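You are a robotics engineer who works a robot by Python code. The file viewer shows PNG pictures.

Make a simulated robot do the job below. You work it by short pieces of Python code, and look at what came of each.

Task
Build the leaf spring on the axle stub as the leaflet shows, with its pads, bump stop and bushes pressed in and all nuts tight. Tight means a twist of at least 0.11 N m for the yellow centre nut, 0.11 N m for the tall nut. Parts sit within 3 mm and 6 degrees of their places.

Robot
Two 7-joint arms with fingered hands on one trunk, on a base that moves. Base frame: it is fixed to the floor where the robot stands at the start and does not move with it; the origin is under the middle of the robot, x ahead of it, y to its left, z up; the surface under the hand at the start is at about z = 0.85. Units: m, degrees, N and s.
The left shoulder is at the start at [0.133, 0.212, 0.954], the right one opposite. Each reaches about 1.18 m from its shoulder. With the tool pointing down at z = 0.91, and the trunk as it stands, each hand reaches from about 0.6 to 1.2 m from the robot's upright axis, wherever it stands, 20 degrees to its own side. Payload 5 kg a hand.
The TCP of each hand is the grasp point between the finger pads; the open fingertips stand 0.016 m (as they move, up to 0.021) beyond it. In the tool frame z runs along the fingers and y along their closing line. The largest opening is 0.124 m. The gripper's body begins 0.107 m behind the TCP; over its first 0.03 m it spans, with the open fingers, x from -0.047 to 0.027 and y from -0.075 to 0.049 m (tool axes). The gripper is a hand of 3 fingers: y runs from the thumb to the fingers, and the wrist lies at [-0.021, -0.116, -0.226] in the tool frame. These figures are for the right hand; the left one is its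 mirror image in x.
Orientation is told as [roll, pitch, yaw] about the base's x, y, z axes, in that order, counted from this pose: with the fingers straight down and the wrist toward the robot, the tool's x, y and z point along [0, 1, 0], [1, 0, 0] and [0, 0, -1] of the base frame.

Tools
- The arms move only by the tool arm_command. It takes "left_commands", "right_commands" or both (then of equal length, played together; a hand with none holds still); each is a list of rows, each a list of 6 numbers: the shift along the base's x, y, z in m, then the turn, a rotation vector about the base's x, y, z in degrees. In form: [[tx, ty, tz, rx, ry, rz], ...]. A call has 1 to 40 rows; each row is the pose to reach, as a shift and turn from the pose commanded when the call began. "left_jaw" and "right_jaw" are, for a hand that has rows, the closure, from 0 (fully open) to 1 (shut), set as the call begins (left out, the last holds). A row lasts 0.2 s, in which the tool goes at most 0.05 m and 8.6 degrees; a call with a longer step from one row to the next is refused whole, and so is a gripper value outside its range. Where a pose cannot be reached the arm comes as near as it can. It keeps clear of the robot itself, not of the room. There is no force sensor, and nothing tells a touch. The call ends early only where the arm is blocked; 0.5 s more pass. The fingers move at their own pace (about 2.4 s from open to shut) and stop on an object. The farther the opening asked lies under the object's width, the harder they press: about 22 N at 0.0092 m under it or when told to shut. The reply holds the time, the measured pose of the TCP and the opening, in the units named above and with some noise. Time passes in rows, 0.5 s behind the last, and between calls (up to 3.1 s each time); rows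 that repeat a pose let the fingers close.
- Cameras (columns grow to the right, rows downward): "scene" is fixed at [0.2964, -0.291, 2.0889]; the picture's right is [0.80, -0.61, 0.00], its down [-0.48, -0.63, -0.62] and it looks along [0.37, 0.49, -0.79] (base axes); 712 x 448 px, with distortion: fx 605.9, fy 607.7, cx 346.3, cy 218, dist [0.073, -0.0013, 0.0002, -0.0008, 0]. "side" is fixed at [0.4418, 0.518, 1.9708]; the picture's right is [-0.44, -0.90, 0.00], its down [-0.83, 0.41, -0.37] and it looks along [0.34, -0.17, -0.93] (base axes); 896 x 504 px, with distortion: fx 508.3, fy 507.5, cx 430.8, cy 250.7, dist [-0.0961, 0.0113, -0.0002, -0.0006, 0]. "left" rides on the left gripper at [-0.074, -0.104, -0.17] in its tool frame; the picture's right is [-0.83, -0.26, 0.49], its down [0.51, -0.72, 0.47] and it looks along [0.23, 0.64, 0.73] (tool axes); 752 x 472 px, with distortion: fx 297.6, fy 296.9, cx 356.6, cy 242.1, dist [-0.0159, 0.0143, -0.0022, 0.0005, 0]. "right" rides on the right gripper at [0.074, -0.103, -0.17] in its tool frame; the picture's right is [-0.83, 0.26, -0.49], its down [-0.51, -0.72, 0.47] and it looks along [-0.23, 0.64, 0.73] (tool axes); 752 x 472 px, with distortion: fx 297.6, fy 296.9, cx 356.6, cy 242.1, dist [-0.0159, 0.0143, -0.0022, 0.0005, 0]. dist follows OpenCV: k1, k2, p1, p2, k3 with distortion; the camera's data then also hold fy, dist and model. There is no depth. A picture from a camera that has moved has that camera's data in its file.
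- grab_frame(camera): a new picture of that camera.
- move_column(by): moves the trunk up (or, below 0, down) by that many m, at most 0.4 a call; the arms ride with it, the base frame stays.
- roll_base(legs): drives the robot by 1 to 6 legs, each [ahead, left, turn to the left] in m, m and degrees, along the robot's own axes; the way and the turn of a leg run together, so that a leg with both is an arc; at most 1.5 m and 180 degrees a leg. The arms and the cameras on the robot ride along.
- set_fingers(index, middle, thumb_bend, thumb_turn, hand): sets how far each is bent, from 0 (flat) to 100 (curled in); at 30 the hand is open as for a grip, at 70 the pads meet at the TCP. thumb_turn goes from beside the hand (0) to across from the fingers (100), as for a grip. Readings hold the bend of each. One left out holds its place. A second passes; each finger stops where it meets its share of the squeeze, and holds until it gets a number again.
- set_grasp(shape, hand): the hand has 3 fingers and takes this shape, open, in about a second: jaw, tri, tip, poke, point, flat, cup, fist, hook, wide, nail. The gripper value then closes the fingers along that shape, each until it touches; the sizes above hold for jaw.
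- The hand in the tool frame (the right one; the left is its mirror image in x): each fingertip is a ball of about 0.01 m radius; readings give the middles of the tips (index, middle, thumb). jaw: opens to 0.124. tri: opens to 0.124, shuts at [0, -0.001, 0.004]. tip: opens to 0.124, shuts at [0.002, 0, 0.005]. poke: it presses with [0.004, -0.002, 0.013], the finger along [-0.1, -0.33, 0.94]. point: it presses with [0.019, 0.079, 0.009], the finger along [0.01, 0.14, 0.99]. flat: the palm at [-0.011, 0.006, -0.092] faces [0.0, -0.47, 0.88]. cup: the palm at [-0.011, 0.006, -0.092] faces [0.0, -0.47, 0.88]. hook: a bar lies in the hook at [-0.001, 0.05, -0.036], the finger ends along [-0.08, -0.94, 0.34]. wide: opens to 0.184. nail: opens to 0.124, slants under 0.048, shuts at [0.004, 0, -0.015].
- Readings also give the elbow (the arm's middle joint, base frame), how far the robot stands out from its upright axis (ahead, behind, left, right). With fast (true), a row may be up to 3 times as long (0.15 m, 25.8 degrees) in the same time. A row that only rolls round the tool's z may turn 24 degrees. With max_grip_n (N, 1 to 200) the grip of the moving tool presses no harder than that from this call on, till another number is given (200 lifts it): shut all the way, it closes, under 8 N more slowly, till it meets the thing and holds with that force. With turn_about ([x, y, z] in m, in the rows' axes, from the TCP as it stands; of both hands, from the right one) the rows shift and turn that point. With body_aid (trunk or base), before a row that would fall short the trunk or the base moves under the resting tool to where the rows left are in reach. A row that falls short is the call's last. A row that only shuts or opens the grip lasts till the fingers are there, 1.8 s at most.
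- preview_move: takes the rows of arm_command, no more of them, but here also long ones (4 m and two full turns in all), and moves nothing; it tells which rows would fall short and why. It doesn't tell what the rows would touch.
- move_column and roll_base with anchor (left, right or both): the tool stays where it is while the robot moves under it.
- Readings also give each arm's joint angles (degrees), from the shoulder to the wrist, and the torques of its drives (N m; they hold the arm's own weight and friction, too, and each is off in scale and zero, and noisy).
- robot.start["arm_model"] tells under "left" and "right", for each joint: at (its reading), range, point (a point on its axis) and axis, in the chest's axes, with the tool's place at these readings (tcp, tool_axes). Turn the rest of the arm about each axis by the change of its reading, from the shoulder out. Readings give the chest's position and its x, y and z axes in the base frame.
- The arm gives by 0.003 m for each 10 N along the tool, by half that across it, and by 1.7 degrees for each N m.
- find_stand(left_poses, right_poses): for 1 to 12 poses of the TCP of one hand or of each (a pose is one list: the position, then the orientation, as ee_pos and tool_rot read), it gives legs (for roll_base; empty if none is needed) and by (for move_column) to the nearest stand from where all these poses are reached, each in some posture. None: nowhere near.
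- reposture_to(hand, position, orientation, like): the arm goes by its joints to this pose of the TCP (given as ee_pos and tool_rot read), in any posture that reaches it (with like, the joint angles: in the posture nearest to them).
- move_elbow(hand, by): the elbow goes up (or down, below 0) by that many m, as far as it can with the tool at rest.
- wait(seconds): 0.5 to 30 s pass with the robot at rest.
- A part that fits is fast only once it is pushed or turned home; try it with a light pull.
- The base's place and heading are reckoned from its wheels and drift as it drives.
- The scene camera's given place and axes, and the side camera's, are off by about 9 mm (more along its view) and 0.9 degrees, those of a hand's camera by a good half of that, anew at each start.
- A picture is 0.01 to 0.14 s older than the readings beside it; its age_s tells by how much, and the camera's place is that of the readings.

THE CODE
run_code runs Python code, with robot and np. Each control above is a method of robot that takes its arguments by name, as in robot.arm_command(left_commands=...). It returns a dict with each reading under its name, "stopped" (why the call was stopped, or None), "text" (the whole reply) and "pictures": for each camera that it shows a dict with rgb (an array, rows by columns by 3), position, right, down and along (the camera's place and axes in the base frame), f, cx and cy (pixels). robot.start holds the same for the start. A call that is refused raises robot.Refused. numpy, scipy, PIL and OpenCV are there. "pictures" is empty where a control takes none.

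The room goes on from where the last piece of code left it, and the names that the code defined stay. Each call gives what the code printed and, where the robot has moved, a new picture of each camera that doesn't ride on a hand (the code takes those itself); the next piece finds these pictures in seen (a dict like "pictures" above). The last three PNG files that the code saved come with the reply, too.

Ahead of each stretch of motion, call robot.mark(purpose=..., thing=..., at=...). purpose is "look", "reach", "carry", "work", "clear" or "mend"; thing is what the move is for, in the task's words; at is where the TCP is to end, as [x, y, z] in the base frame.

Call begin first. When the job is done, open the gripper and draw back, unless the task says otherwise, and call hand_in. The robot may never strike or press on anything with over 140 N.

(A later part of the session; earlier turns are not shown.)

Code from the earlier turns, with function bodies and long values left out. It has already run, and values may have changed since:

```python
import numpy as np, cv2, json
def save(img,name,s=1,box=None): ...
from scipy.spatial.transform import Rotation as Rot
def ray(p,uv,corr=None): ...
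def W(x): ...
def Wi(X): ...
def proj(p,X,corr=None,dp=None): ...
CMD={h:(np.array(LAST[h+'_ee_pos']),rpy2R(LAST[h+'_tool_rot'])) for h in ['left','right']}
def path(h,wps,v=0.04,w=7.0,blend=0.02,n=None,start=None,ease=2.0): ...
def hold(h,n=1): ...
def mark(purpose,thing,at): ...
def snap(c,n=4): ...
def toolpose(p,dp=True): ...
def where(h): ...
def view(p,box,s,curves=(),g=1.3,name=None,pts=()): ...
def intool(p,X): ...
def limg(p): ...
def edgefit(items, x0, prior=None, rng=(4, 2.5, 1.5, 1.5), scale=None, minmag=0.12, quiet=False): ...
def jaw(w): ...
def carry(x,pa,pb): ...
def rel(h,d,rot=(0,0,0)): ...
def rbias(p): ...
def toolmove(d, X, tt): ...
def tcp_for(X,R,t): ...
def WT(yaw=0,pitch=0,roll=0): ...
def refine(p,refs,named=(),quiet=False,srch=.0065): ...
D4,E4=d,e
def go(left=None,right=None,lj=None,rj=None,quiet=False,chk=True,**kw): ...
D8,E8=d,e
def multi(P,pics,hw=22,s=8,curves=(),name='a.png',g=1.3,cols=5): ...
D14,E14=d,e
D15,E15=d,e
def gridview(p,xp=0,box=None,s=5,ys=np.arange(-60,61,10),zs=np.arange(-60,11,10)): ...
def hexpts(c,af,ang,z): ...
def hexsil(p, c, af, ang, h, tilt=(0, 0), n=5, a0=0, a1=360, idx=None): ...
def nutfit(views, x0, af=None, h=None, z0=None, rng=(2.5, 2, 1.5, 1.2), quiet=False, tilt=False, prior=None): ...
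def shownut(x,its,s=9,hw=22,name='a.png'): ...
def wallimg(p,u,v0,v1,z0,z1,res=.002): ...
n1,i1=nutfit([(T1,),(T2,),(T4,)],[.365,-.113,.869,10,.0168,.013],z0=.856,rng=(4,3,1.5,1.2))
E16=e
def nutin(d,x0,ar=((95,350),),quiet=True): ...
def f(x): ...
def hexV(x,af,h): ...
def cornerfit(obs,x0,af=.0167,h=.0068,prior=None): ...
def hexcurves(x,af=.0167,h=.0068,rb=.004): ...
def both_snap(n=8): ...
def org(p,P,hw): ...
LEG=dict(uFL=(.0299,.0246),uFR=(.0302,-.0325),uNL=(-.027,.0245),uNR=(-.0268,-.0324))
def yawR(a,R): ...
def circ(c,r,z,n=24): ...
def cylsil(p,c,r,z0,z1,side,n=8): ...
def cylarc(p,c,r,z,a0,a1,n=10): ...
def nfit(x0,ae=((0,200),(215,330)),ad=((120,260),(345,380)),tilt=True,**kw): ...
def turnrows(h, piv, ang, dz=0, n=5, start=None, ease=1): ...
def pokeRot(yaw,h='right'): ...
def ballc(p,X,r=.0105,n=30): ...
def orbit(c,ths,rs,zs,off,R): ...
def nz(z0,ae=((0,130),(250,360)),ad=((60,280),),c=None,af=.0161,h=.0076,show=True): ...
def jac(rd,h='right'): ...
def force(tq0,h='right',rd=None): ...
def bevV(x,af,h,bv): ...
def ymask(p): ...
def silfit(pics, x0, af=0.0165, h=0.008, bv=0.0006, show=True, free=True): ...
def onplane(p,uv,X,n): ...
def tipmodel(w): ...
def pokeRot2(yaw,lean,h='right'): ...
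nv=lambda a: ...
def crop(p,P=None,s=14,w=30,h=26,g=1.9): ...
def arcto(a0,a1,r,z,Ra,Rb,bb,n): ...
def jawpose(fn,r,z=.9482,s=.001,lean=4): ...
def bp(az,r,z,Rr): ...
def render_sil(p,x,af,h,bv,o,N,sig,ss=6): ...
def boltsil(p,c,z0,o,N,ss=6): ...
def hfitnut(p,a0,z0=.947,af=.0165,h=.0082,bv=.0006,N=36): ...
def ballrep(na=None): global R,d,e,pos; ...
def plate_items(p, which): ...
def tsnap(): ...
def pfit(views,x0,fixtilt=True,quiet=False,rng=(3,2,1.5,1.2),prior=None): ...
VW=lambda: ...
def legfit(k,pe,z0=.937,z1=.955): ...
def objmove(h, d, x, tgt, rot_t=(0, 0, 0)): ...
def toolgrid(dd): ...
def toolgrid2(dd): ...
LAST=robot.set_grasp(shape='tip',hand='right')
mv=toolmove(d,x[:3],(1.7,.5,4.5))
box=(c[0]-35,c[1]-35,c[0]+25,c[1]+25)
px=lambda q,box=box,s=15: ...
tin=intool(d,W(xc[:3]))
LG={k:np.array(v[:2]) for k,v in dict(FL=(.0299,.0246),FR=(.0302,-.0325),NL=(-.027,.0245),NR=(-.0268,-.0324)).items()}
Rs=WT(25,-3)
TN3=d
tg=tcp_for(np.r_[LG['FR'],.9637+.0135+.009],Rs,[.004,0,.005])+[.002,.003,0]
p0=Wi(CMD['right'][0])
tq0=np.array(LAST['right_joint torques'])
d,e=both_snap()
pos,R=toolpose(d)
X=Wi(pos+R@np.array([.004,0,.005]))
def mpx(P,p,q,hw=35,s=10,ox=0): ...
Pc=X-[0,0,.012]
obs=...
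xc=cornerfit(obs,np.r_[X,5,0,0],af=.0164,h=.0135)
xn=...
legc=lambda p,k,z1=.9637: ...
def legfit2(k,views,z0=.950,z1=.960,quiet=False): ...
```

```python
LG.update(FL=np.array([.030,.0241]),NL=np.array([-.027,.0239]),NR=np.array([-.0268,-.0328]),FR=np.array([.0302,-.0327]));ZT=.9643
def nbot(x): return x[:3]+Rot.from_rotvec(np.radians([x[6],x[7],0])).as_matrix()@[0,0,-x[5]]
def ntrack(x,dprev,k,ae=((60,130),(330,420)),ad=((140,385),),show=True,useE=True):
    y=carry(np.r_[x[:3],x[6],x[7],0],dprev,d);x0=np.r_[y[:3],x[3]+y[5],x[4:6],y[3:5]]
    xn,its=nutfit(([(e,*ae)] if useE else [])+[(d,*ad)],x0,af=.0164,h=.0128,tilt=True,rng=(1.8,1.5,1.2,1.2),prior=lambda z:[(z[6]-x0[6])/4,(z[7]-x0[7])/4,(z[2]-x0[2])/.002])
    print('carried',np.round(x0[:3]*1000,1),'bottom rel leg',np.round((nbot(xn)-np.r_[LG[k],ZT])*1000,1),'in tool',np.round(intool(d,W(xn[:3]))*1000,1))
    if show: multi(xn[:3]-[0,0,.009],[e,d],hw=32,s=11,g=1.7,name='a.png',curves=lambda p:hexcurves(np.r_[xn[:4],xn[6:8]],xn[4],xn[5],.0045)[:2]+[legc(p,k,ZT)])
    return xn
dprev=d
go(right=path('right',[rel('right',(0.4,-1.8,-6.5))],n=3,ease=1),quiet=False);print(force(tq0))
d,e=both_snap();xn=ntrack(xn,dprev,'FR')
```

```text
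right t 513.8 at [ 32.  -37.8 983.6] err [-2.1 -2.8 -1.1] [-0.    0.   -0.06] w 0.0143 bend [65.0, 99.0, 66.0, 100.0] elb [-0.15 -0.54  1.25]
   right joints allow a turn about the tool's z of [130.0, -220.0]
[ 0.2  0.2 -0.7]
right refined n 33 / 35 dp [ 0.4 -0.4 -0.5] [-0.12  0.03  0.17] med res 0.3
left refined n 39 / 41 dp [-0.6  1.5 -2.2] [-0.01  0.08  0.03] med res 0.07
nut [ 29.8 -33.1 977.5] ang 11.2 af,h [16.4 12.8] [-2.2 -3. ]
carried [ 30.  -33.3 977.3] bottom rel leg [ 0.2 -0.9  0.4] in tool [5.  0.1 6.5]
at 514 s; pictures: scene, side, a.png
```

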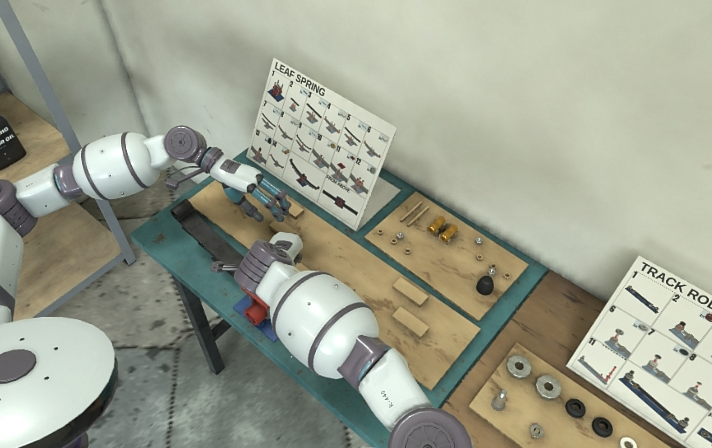

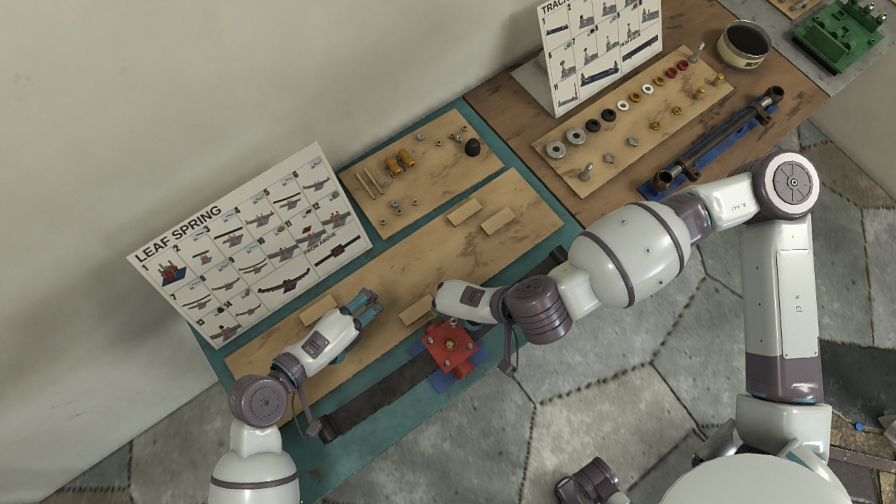

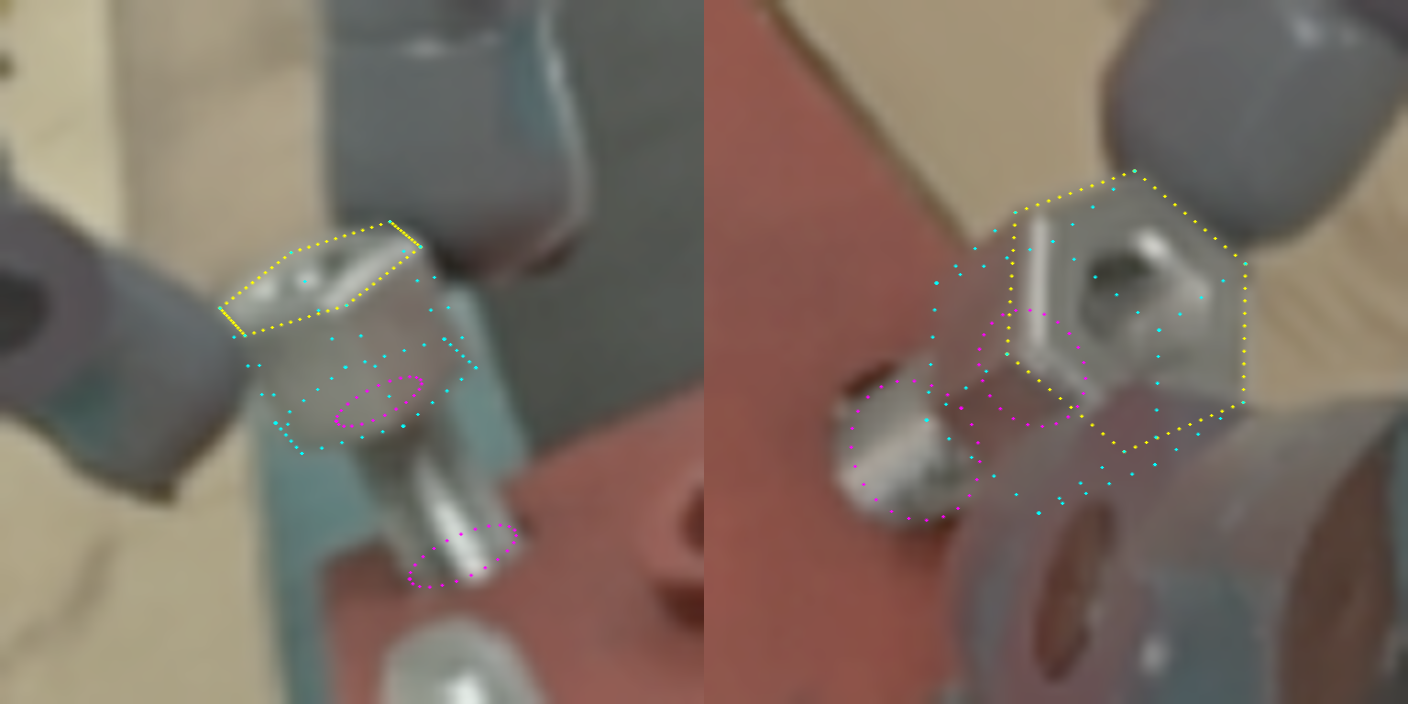

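```python
dprev=d
go(right=path('right',[rel('right',(0,.7,-.5)),rel('right',(0,.6,-4.0))],n=3,ease=1,blend=0),quiet=False);print(force(tq0))
d,e=both_snap();xn=ntrack(xn,dprev,'FR')
```

```text
right t 514.8 at [ 32.3 -38.2 979.6] err [-1.7 -3.8 -1.1] [-0.    0.   -0.06] w 0.0143 bend [65.0, 99.0, 66.0, 100.0] elb [-0.15 -0.54  1.24]
   right joints allow a turn about the tool's z of [130.0, -220.0]
[ 0.6 -0.7 -0.2]
right refined n 34 / 36 dp [-0.1 -0.  -1.4] [-0.08  0.08  0.1 ] med res 0.18
left refined n 36 / 37 dp [-0.7  1.4 -2.2] [-0.01  0.09  0.03] med res 0.1
nut [ 29.8 -33.4 973.9] ang 11.1 af,h [16.4 12.8] [ 3.7 -1.7]
carried [ 30.3 -33.4 973.1] bottom rel leg [-0.   0.1 -3.2] in tool [ 5.2 -0.2  5.7]
at 515 s; pictures: scene, side, a.png
```

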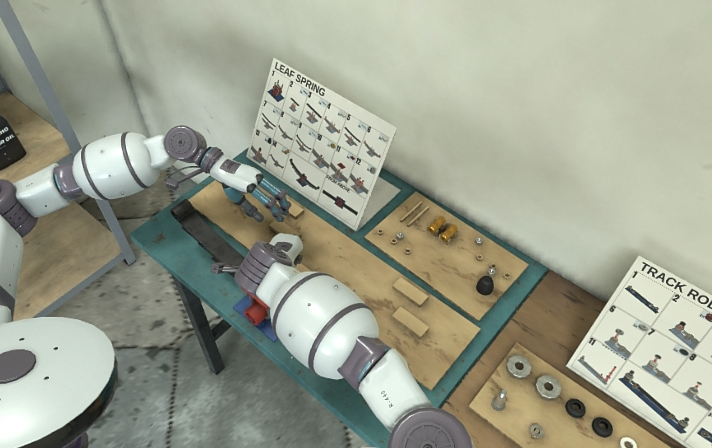

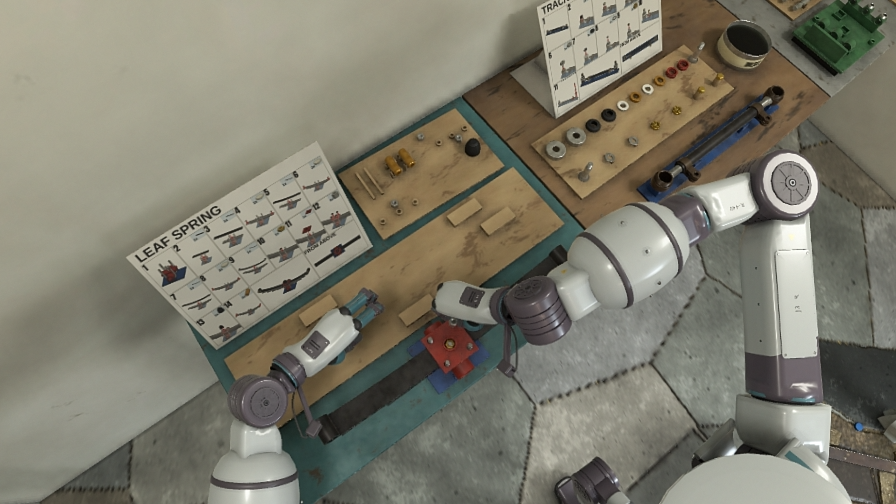

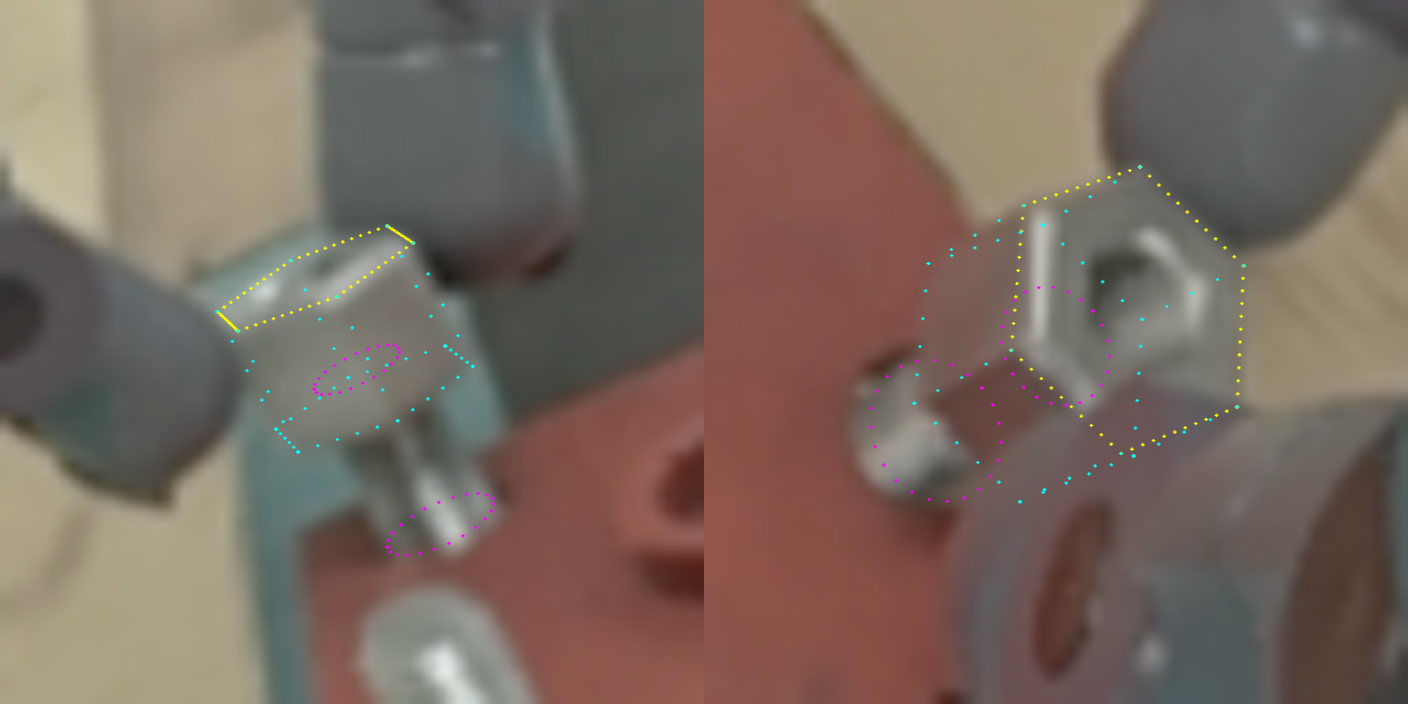

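```python
dprev=d;b=rbias(d)[0];print(b)
mark('work','tall nut',(.031,-.036,.975))
piv=LG['FR']-b[:2]
r1_=path('right',[rel('right',(0,.5,-3))],n=2,ease=1)
go(right=r1_+turnrows('right',piv+[0,.0005],-42,dz=-2.5,n=6,start=r1_[-1]),quiet=False);print(force(tq0))
d,e=both_snap();print(rbias(d)[0]);xn=ntrack(xn,dprev,'FR')
```

```text
[-0.0021 -0.0037 -0.0011]
right t 516.9 at [ 27.5 -36.2 975.3] err [-2.4 -2.5  0.1] [ 0.37  0.2  -0.24] w 0.0128 bend [65.0, 100.0, 66.0, 100.0] elb [-0.11 -0.46  1.28]
   right joints allow a turn about the tool's z of [70.0, -270.0]
[ 0.8 -3.8  1.5]
right refined n 49 / 50 dp [ 0.3 -0.5 -2.1] [ 0.09 -0.06  0.16] med res 0.14
left refined n 46 / 48 dp [-0.1  1.3 -0.9] [0.07 0.03 0.01] med res 0.07
[-0.0018 -0.0027 -0.0014]
nut [ 30.7 -32.9 967. ] ang 29.6 af,h [16.4 12.8] [7.2 3.8]
carried [ 29.7 -31.4 968.2] bottom rel leg [ -0.3   1.5 -10. ] in tool [4.2 1.1 7. ]
at 517 s; pictures: scene, side, a.png
```

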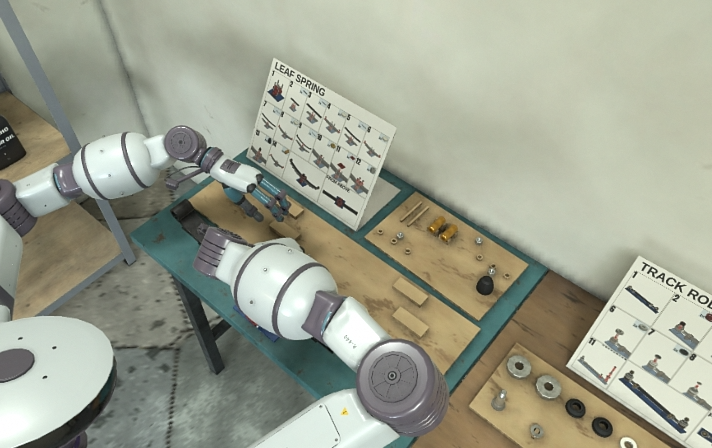

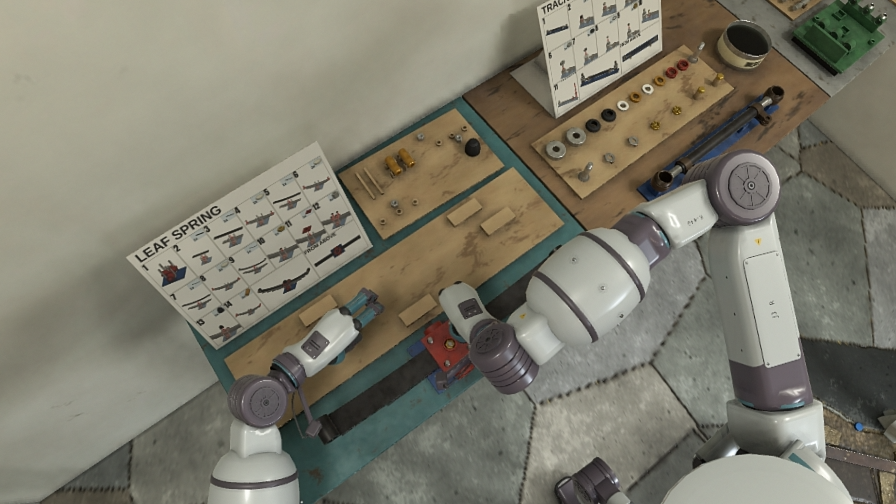

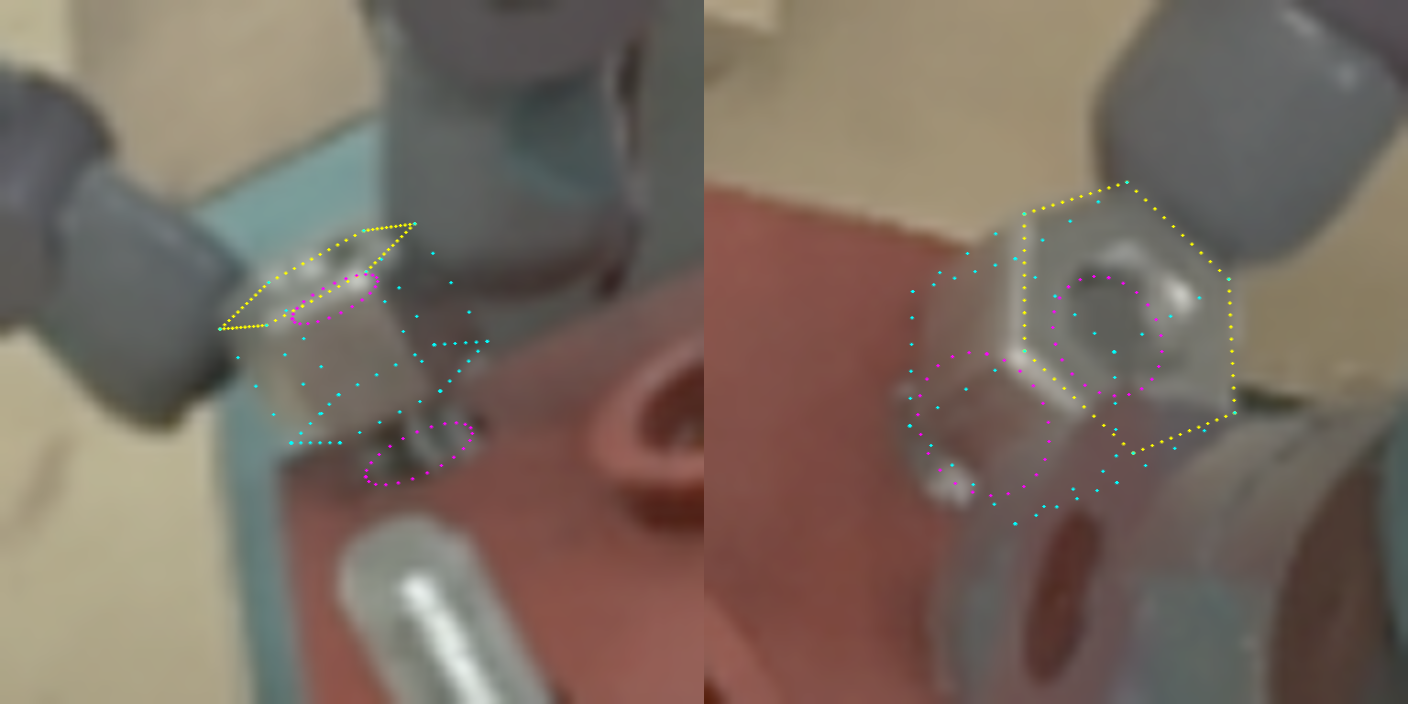

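```python
NS={}
mark('clear','tall nut',(.028,-.036,1.02))
go(right=path('right',[rel('right',(0,0,.5))],n=2,ease=1),rj=jaw(.028),quiet=False)
Rg=WT(52.9,-3);tg=tcp_for(n1[:3],Rg,[.0025,.0005,.028])+[.002,.004,.001]
mark('reach','tall nut',tg)
p0=Wi(CMD['right'][0])
go(right=path('right',[(p0+[0,0,.045],),((.19,-.07,1.0),WT(20,-3)),(tg+[0,0,.04],Rg),(tg,Rg)],v=.042,w=7.5,blend=.03,ease=3),quiet=False)
tq0=np.array(LAST['right_joint torques'])
d=tsnap();where('right')
x,its=nutfit([(d,(100,400))],np.r_[n1[:4],.0164,.013],af=.0164,h=.013,z0=.856,rng=(4,3,1.5,1.2))
print('in tool',np.round(intool(d,W(x[:3]))*1000,1))
e=snap('left',8); refine(e,[E16,E15,E14,E8,E4],named=[])
a=multi(x[:3]-[0,0,.007],[d],hw=35,s=10,curves=hexcurves(np.r_[x[:4],0,0],.0164,.013,.0045),name=None)
b_=multi(np.r_[LG['FR'],.958],[e],hw=25,s=14,curves=[legc(e,'FR',ZT)],name=None);save(np.hstack([a,b_]),'a.png')
```

```text
right t 518.5 at [ 28.  -37.  974.6] err [-2.  -3.3 -1.1] [ 0.32  0.01 -0.14] w 0.0275 bend [60.0, 94.0, 61.0, 100.0] elb [-0.11 -0.46  1.28]
   right joints allow a turn about the tool's z of [70.0, -270.0]
right t 521.9 at [ 364.2 -112.1  899.4] err [-3.8 -0.4  1. ] [ 0.2   0.1  -0.15] w 0.0275 bend [60.0, 93.0, 61.0, 100.0] elb [-0.08 -0.45  1.11]
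   right joints allow a turn about the tool's z of [150.0, -40.0]
right refined n 4 / 6 dp [ 0.9 -1.3 -3.5] [-0.04 -0.03 -0.01] med res 0.33
right true [ 364.4 -111.9  899.3] rpy [ 0.17 -3.16 52.86] off cmd [-3.6 -0.2  0.9]
nut [ 365.  -111.8  869. ] ang 49.2 af,h [16.4 13. ] []
in tool [ 1.1 -0.5 26.8]
left refined n 48 / 50 dp [ 0.1  1.2 -0.8] [0.06 0.08 0.01] med res 0.1
at 522 s; pictures: scene, side, a.png
```

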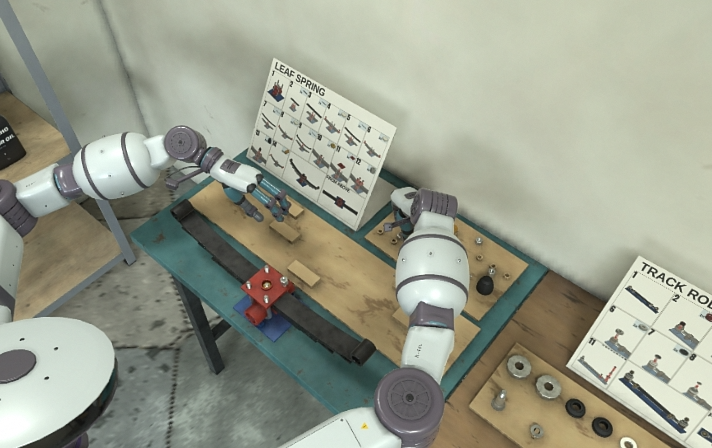

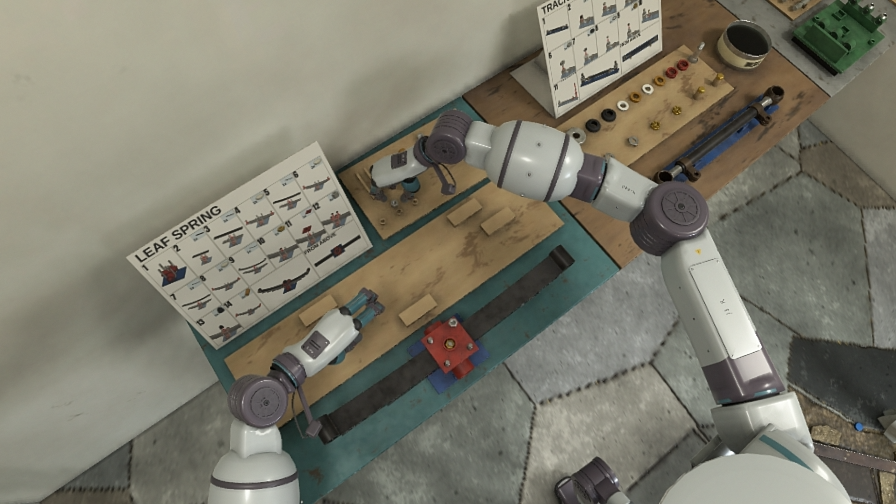

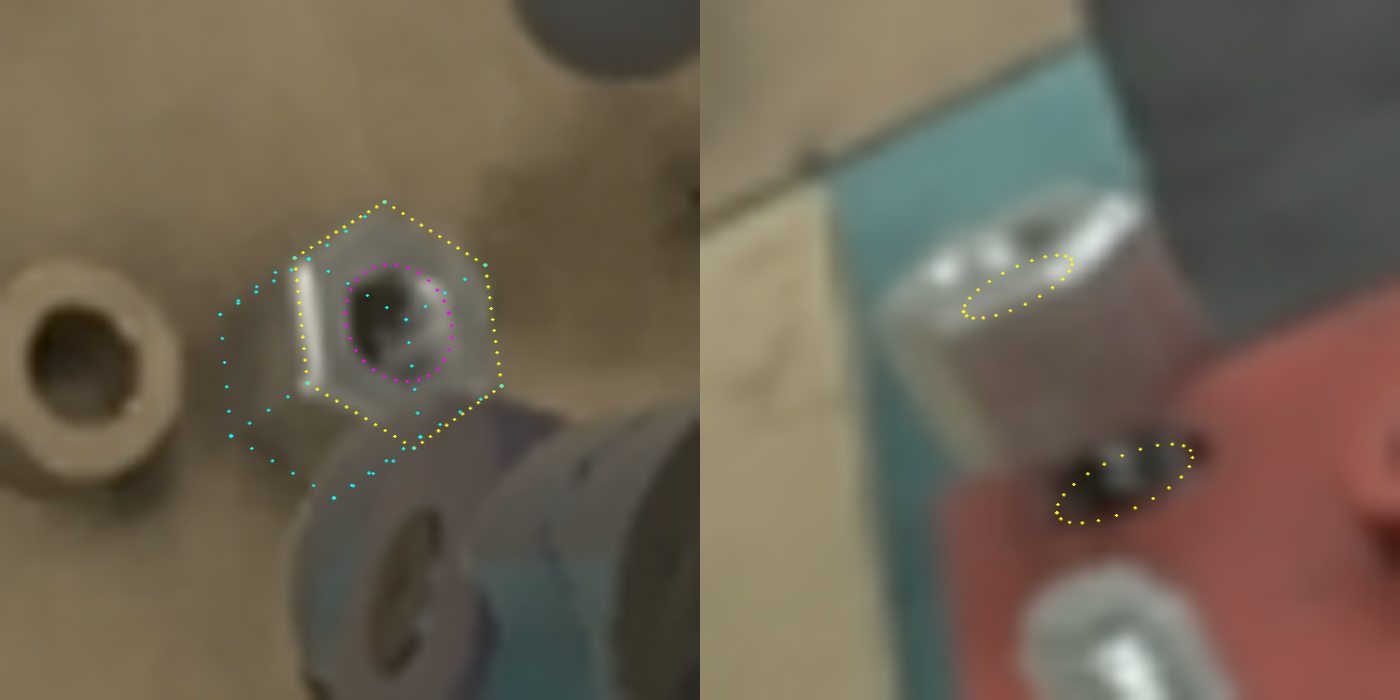

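```python
n1=x.copy();TN4=d
def onray(d,X,dz):
    o=org(d) if callable(org) else None
    v=W(X)-o;pos,R=toolpose(d);return Wi(W(X)+v/(v@R[:,2])*dz/1000)
X=onray(d,x[:3],1.5);print(np.round(intool(d,W(X))*1000,1))
mv=toolmove(d,X,(2.3,.3,5.0));print(mv)
go(right=path('right',[rel('right',mv*[1,1,.4]),rel('right',mv)],n=5,ease=1.5,blend=.01),quiet=False);print(force(tq0))
d=tsnap();where('right');print(np.round(np.array(LAST['right_fingertips'])*1000))
x,its=nutfit([(d,(100,330))],x,af=.0164,h=.013,z0=.856,rng=(3,2,1.5,1.2))
print('in tool',np.round(intool(d,W(x[:3]))*1000,1))
multi(x[:3]-[0,0,.007],[d],hw=40,s=8,curves=hexcurves(np.r_[x[:4],0,0],.0164,.013,.0045),g=1.6);
```

```text
Traceback (most recent call last):
  File "code370", line 5, in <module>
    X=onray(d,x[:3],1.5);print(np.round(intool(d,W(X))*1000,1))
  File "code370", line 3, in onray
    o=org(d) if callable(org) else None
      ~~~^^^
TypeError: org() missing 2 required positional arguments: 'P' and 'hw'
at 522 s; pictures: none, as the robot has not moved
```

```python
def onray(d,X,dz):
    o,_=ray(d,np.array([d['cx'],d['cy']]))
    v=W(X)-o;pos,R=toolpose(d);return Wi(W(X)+v/(v@R[:,2])*dz/1000)
X=onray(d,x[:3],1.5);print(np.round(intool(d,W(X))*1000,1))
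mv=toolmove(d,X,(2.3,.3,5.0));print(mv)
go(right=path('right',[rel('right',mv*[1,1,.4]),rel('right',mv)],n=5,ease=1.5,blend=.01),quiet=False);print(force(tq0))
d=tsnap();where('right');print(np.round(np.array(LAST['right_fingertips'])*1000))
x,its=nutfit([(d,(100,330))],x,af=.0164,h=.013,z0=.856,rng=(3,2,1.5,1.2))
print('in tool',np.round(intool(d,W(x[:3]))*1000,1))
multi(x[:3]-[0,0,.007],[d],hw=40,s=8,curves=hexcurves(np.r_[x[:4],0,0],.0164,.013,.0045),g=1.6);
```

```text
[ 0.6  0.2 28.3]
[  2.0792  -0.0462 -23.2859]
right t 523.3 at [ 366.9 -114.8  877.6] err [-3.1 -3.   2.5] [ 0.14  0.02 -0.25] w 0.0275 bend [60.0, 93.0, 61.0, 100.0] elb [-0.08 -0.45  1.1 ]
   right joints allow a turn about the tool's z of [150.0, -40.0]
[-0.3  0.5 -2.8]
right refined n 3 / 5 dp [ 1.6 -1.8 -3.5] [-0.05 -0.06  0.02] med res 0.24
right true [ 366.5 -112.8  877.4] rpy [ 0.08 -3.17 52.77] off cmd [-3.5 -1.   2.2]
[[  1.  24.   5.]
 [-12.  -5. -57.]
 [  0. -25.   4.]]
nut [ 364.4 -111.3  869. ] ang 47.7 af,h [16.4 13. ] []
in tool [5.1 0.1 4.9]
at 523 s; pictures: scene, side, a.png
```

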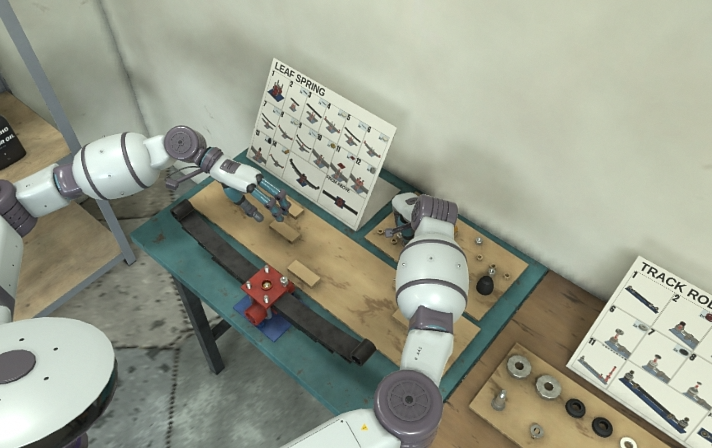

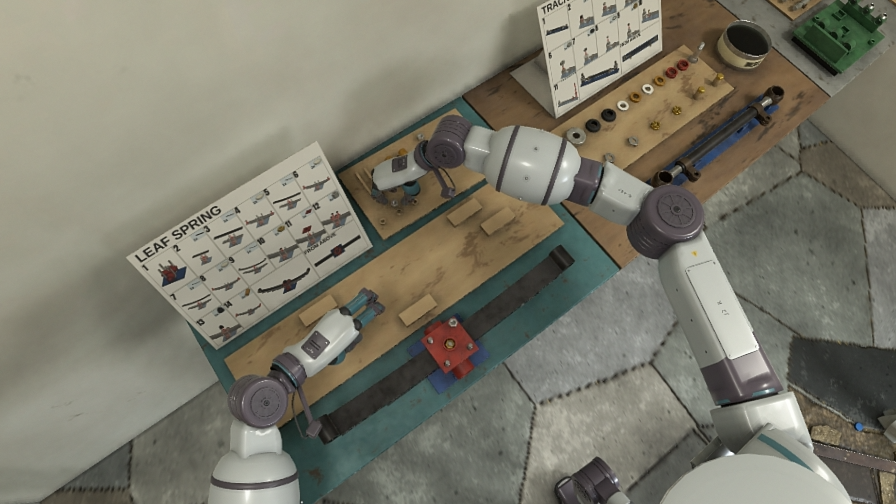

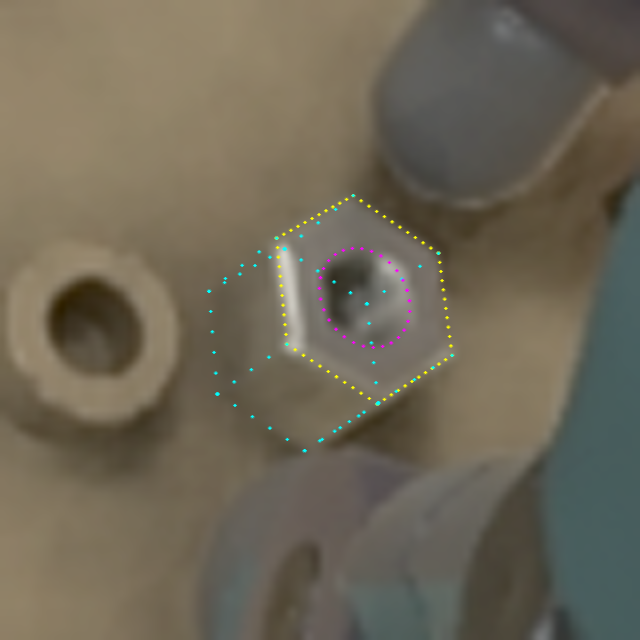

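```python
pos,R=toolpose(d)
cs=[ballc(d,pos+R@np.array(t),r) for t,r in[((.002,.0248,.0075),.009),((0,-.0245,.005),.0105)]]
multi(x[:3]-[0,0,.004],[d],hw=50,s=8,curves=cs,g=1.6)
pos,R=toolpose(TN3)
cs=[ballc(TN3,pos+R@np.array(t),r) for t,r in[((.002,.0168,.008),.009),((0,-.018,.005),.0105)]]
multi(Wi(pos),[TN3],hw=50,s=8,curves=cs,g=1.6,name='b.png');
```

```text
at 523 s; pictures: a.png, b.png
```

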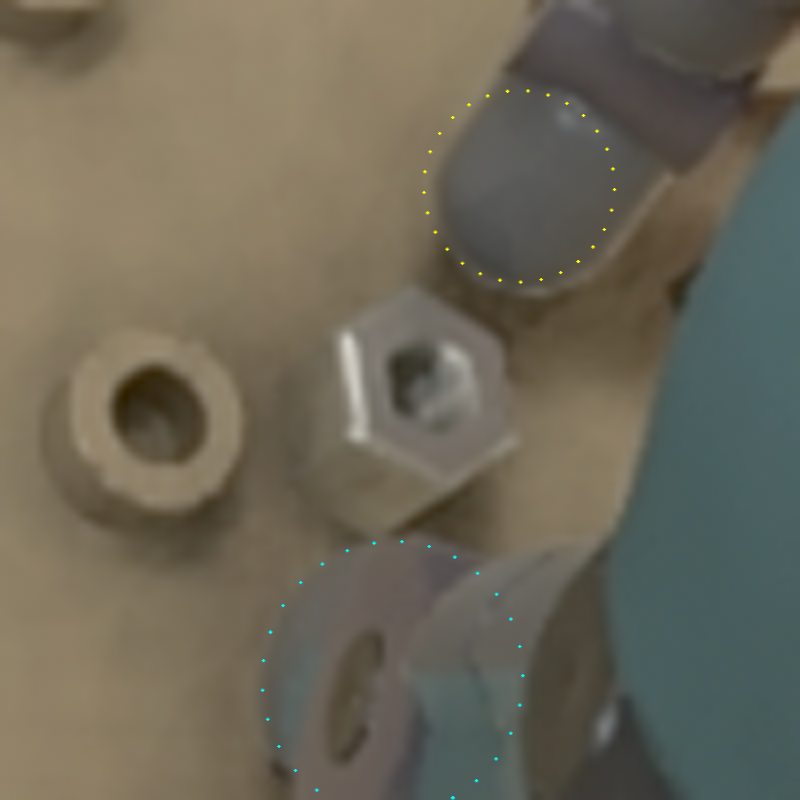

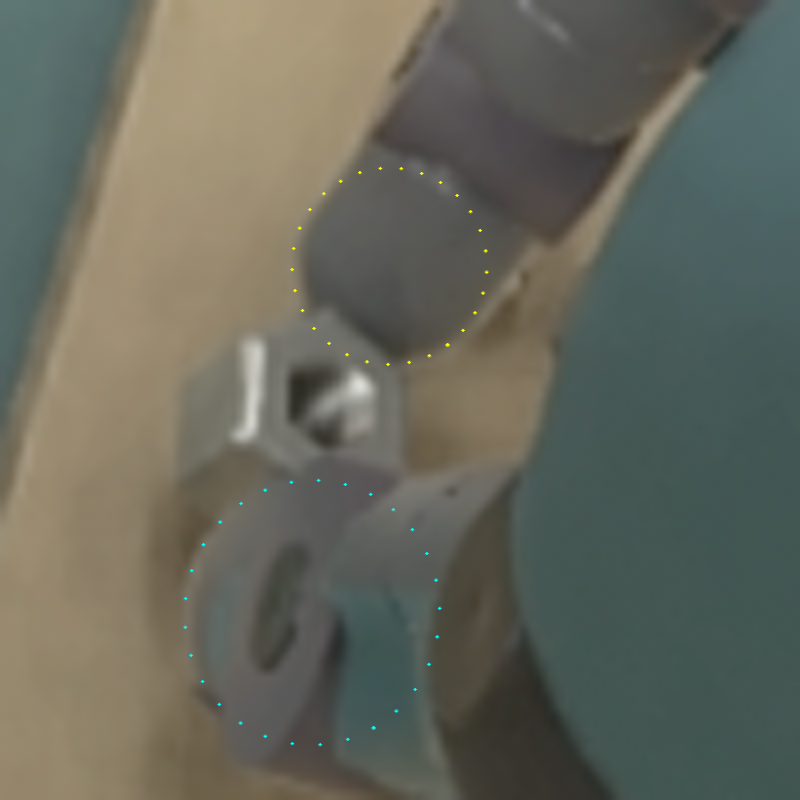

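```python
X=onray(d,x[:3],0.7)
mv=toolmove(d,X,(1.0,0,5.6));print(mv);mv[2]=0.6
go(right=path('right',[rel('right',mv)],n=2,ease=1),quiet=False);print(force(tq0))
d=tsnap()
x,its=nutfit([(d,(100,330))],x,af=.0164,h=.013,z0=.856,rng=(3,2,1.5,1.2))
t=intool(d,W(onray(d,x[:3],.7)))*1000;print('in tool',np.round(t,1))
if abs(t[0]-1)<1.6:
    go(right=hold('right',1),rj=1.,max_grip_n=9,quiet=False)
    print(force(tq0),np.round(np.array(LAST['right_fingertips'])*1000).tolist())
    d2=tsnap()
    save(np.hstack([view(d,box,10,g=1.7),view(d2,box,10,g=1.7)]),'a.png')
```

```text
[-2.7435  2.76    0.0118]
right t 524.1 at [ 365.4 -113.   876.4] err [-1.9 -4.   0.7] [-0.    0.   -0.06] w 0.0275 bend [60.0, 93.0, 61.0, 100.0] elb [-0.08 -0.45  1.1 ]
   right joints allow a turn about the tool's z of [150.0, -40.0]
[-0.4  1.  -1.5]
right refined n 4 / 6 dp [ 0.5 -1.3 -3.5] [-0.04 -0.02  0.  ] med res 0.54
nut [ 364.6 -112.1  869. ] ang 49.8 af,h [16.4 13. ] []
in tool [2.4 0.8 6.3]
right t 525.2 at [ 364.9 -112.9  876.4] err [-2.4 -3.9  0.7] [-0.    0.   -0.06] w 0.0126 bend [66.0, 94.0, 65.0, 100.0] elb [-0.08 -0.45  1.1 ]
   right joints allow a turn about the tool's z of [150.0, -40.0]
[-0.1  0.5 -2.3] [[3.0, 14.0, 5.0], [-12.0, -5.0, -58.0], [-0.0, -20.0, 4.0]]
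right refined n 4 / 6 dp [ 0.6 -1.4 -3.2] [-0.05 -0.03  0.02] med res 0.55
at 525 s; pictures: scene, side, a.png
```

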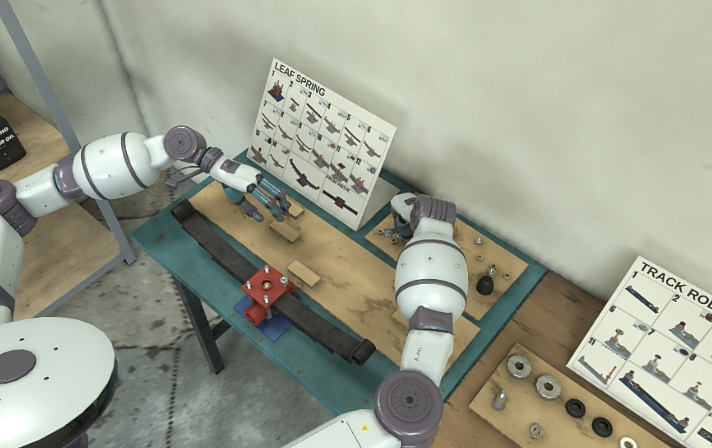

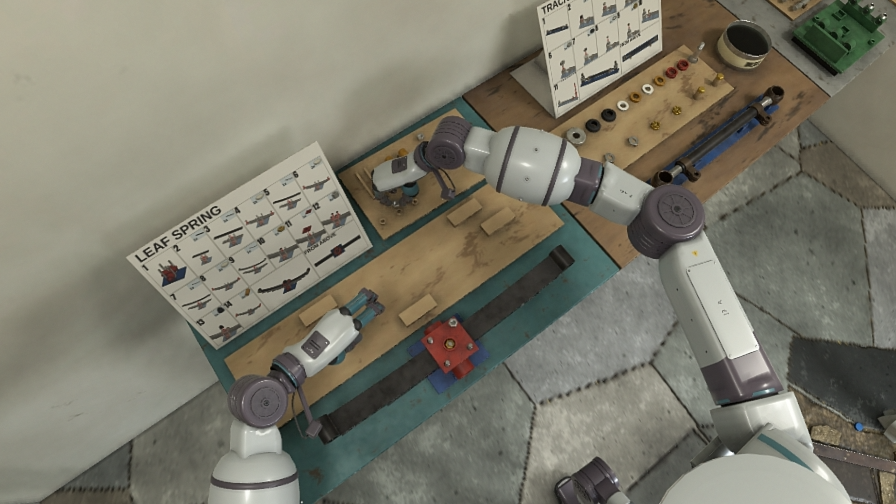

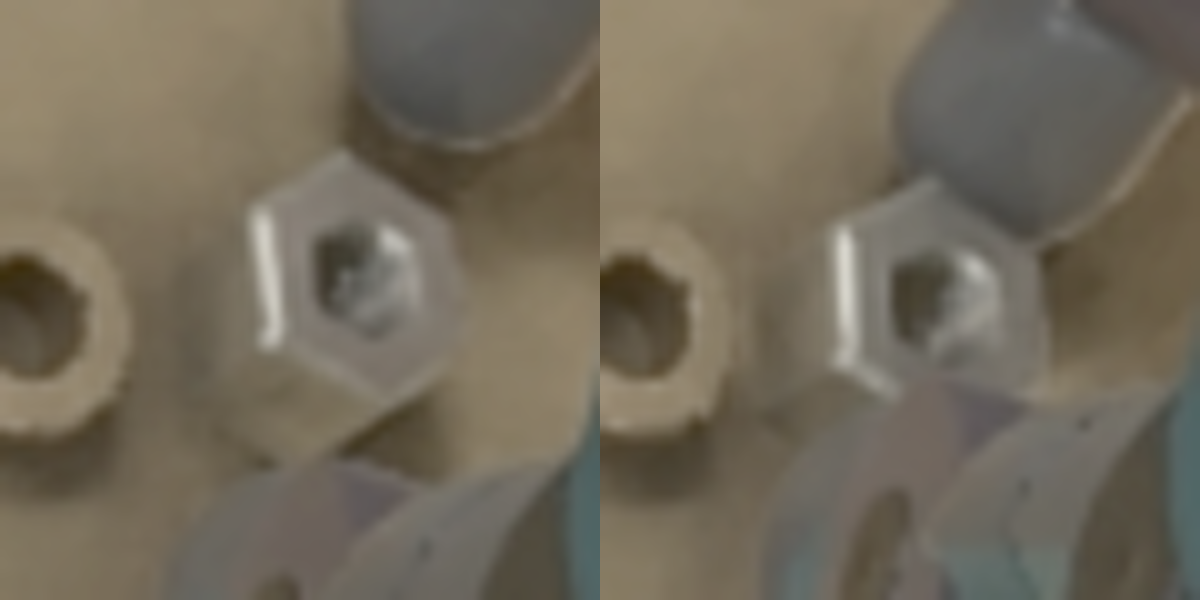

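```python
def carry_nut(k,via,yaw=25):
    global d,e,tq0,tin
    Rs=WT(yaw,-3);tg=tcp_for(np.r_[LG[k],ZT+.0128+.006],Rs,tin)+[.0022,.003,.001]
    mark('carry','tall nut',tg)
    go(right=path('right',[rel('right',(0,0,14))],n=3,ease=1),quiet=False)
    if LAST['right_gripper_width']<.008: print('LOST');return
    p0=Wi(CMD['right'][0])
    go(right=path('right',[(p0+[-.01,0,.05],)]+via+[(tg+[0,0,.028],Rs),(tg,Rs)],v=.04,w=7,blend=.03,ease=3),quiet=False)
    tq0=np.array(LAST['right_joint torques'])
    d,e=both_snap();pos,R=toolpose(d);print(rbias(d)[0])
    X=Wi(pos+R@tin);best=[]
    for a0 in(-20,-10,0):
      for dy in(-.0015,0,.0015):
        x0=np.r_[Wi(pos+R@(tin+[0,dy,0])),yaw+a0,.0164,.0128,0,0]
        xn,its=nutfit([(e,(60,130),(330,420)),(d,(140,385))],x0,af=.0164,h=.0128,tilt=True,rng=(2.5,2,1.5,1.2),quiet=True,prior=lambda z:[z[6]/4,z[7]/4,(z[2]-x0[2])/.002])
        best.append((escore(its,xn),xn))
    best.sort(key=lambda a:-a[0]);xn=best[0][1]
    for s_,y in best[:4]: print(round(s_,3),np.round(y[:3]*1000,1),np.round(y[[3,6,7]],1))
    print('bottom rel leg',np.round((nbot(xn)-np.r_[LG[k],ZT])*1000,1),'in tool',np.round(intool(d,W(xn[:3]))*1000,1))
    multi(xn[:3]-[0,0,.009],[e,d],hw=32,s=11,g=1.7,name='a.png',curves=lambda p:hexcurves(np.r_[xn[:4],xn[6:8]],xn[4],xn[5],.0045)[:2]+[legc(p,k,ZT)])
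    return xn
def escore(it,x):
    sc=[]
    for p,fn in it:
        uv=proj(p,fn(x));t=np.gradient(uv,axis=0);t/=np.linalg.norm(t,axis=1)[:,None];n=np.c_[t[:,1],-t[:,0]]
        I=[cv2.remap(limg(p),(uv+s*n)[:,0:1].astype(np.float32),(uv+s*n)[:,1:2].astype(np.float32),cv2.INTER_CUBIC) for s in(-.7,.7)]
        sc+=list(np.linalg.norm((I[0]-I[1]).reshape(len(uv),-1),axis=1))
    return float(np.mean(np.sqrt(sc)))
tin=np.array([.004,-.0015,.0062])
xn=carry_nut('NR',[((.15,-.07,1.015),WT(38,-3))])
```

```text
right t 526.3 at [ 365.1 -111.7  889.8] err [-2.2 -2.7  0.1] [ 0.12  0.16 -0.05] w 0.013 bend [66.0, 100.0, 65.0, 100.0] elb [-0.08 -0.45  1.11]
   right joints allow a turn about the tool's z of [150.0, -40.0]
right t 529.8 at [-23.6 -34.3 989.3] err [-1.7 -1.3 -1.1] [-0.27  0.1   0.03] w 0.011 bend [65.0, 100.0, 65.0, 100.0] elb [-0.16 -0.55  1.26]
   right joints allow a turn about the tool's z of [110.0, -230.0]
right refined n 20 / 20 dp [-1.1  0.1 -1.3] [-0.08  0.03  0.07] med res 0.25
left refined n 54 / 56 dp [-0.   1.1 -0.6] [0.08 0.07 0.02] med res 0.06
[-0.003  -0.0018 -0.0021]
1.398 [-27.  -31.8 982. ] [13.1 -0.4  2. ]
1.398 [-27.1 -31.8 982. ] [12.8 -0.3  1.6]
1.397 [-27.  -31.8 982. ] [12.8 -0.2  2.1]
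1.396 [-27.  -31.8 982. ] [12.9 -0.5  1.9]
bottom rel leg [-0.6  0.9  4.9] in tool [ 3.6 -1.   6.2]
at 530 s; pictures: scene, side, a.png
```

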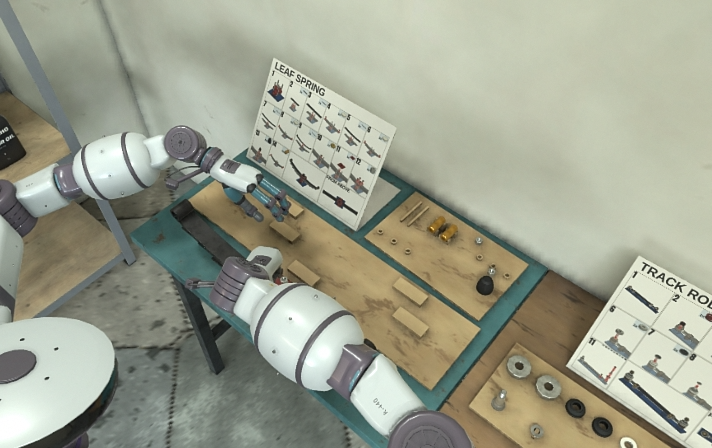

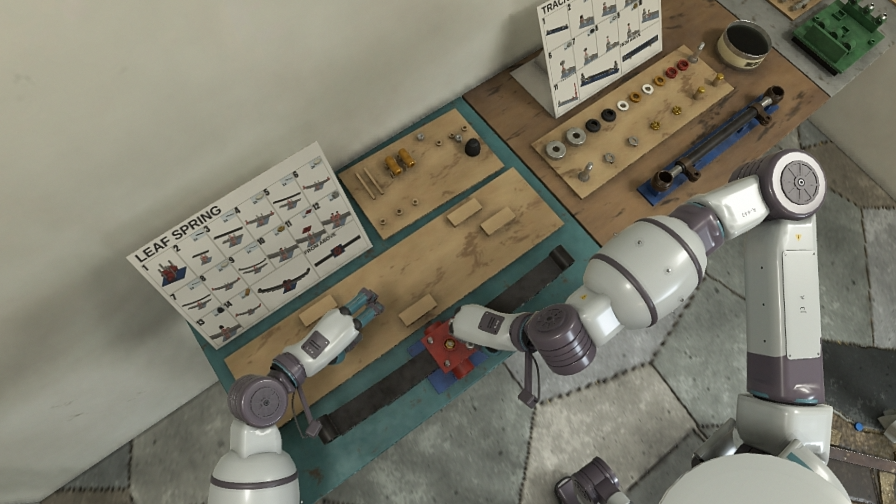

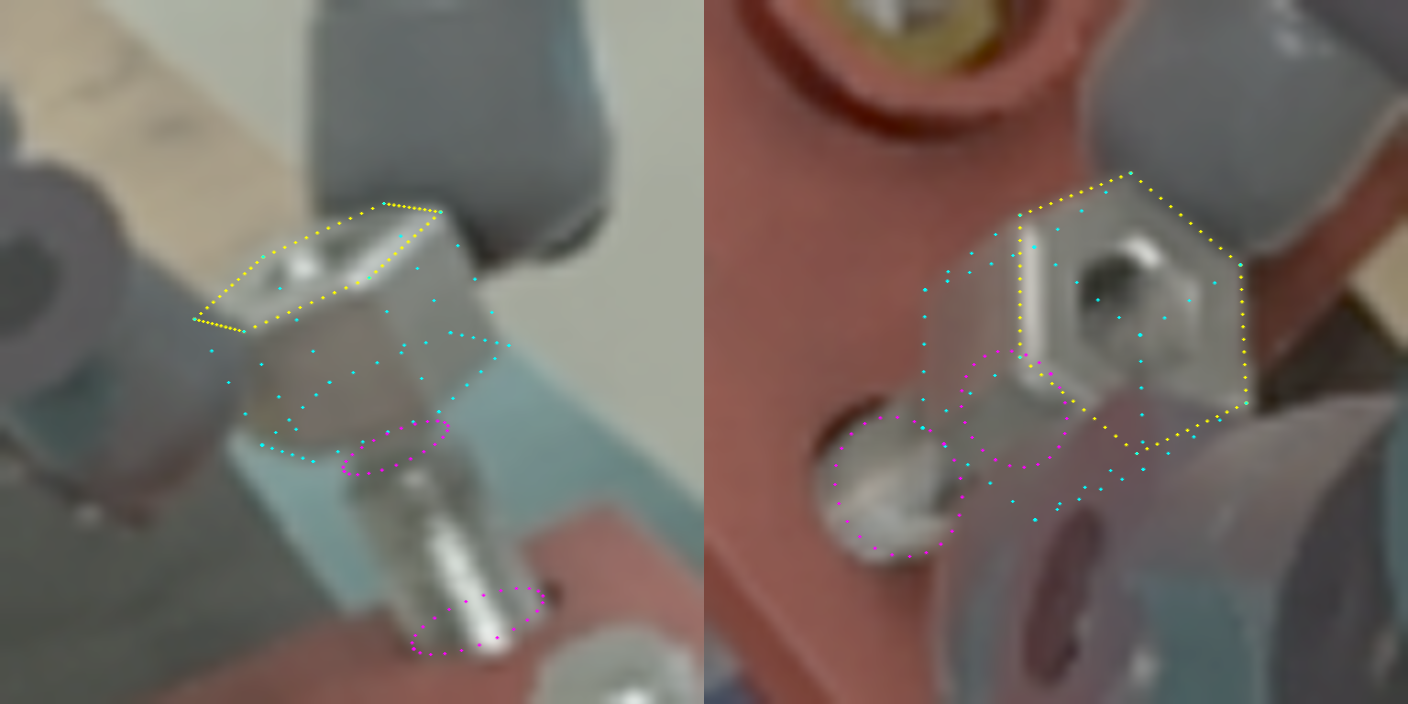

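```python
dprev=d
go(right=path('right',[rel('right',(.3,-.5,-3.5)),rel('right',(.2,-.4,-8.5))],n=5,ease=1,blend=0),quiet=False);print(force(tq0))
d,e=both_snap();xn=ntrack(xn,dprev,'NR')
```

```text
right t 531.2 at [-23.5 -37.5 980.2] err [-1.8 -4.2 -1.7] [-0.22  0.23  0.04] w 0.0109 bend [65.0, 99.0, 65.0, 100.0] elb [-0.16 -0.55  1.25]
   right joints allow a turn about the tool's z of [110.0, -230.0]
[-0.1 -1.1  0.3]
right refined n 19 / 19 dp [-0.8  0.6 -1.6] [-0.03  0.1   0.01] med res 0.22
left refined n 51 / 53 dp [-0.1  1.2 -0.8] [0.07 0.04 0.02] med res 0.08
nut [-26.9 -33.4 973.8] ang 13.0 af,h [16.4 12.8] [3.5 1.5]
carried [-26.7 -33.8 973.7] bottom rel leg [-0.5  0.2 -3.3] in tool [ 4.1 -1.1  6.1]
at 531 s; pictures: scene, side, a.png
```

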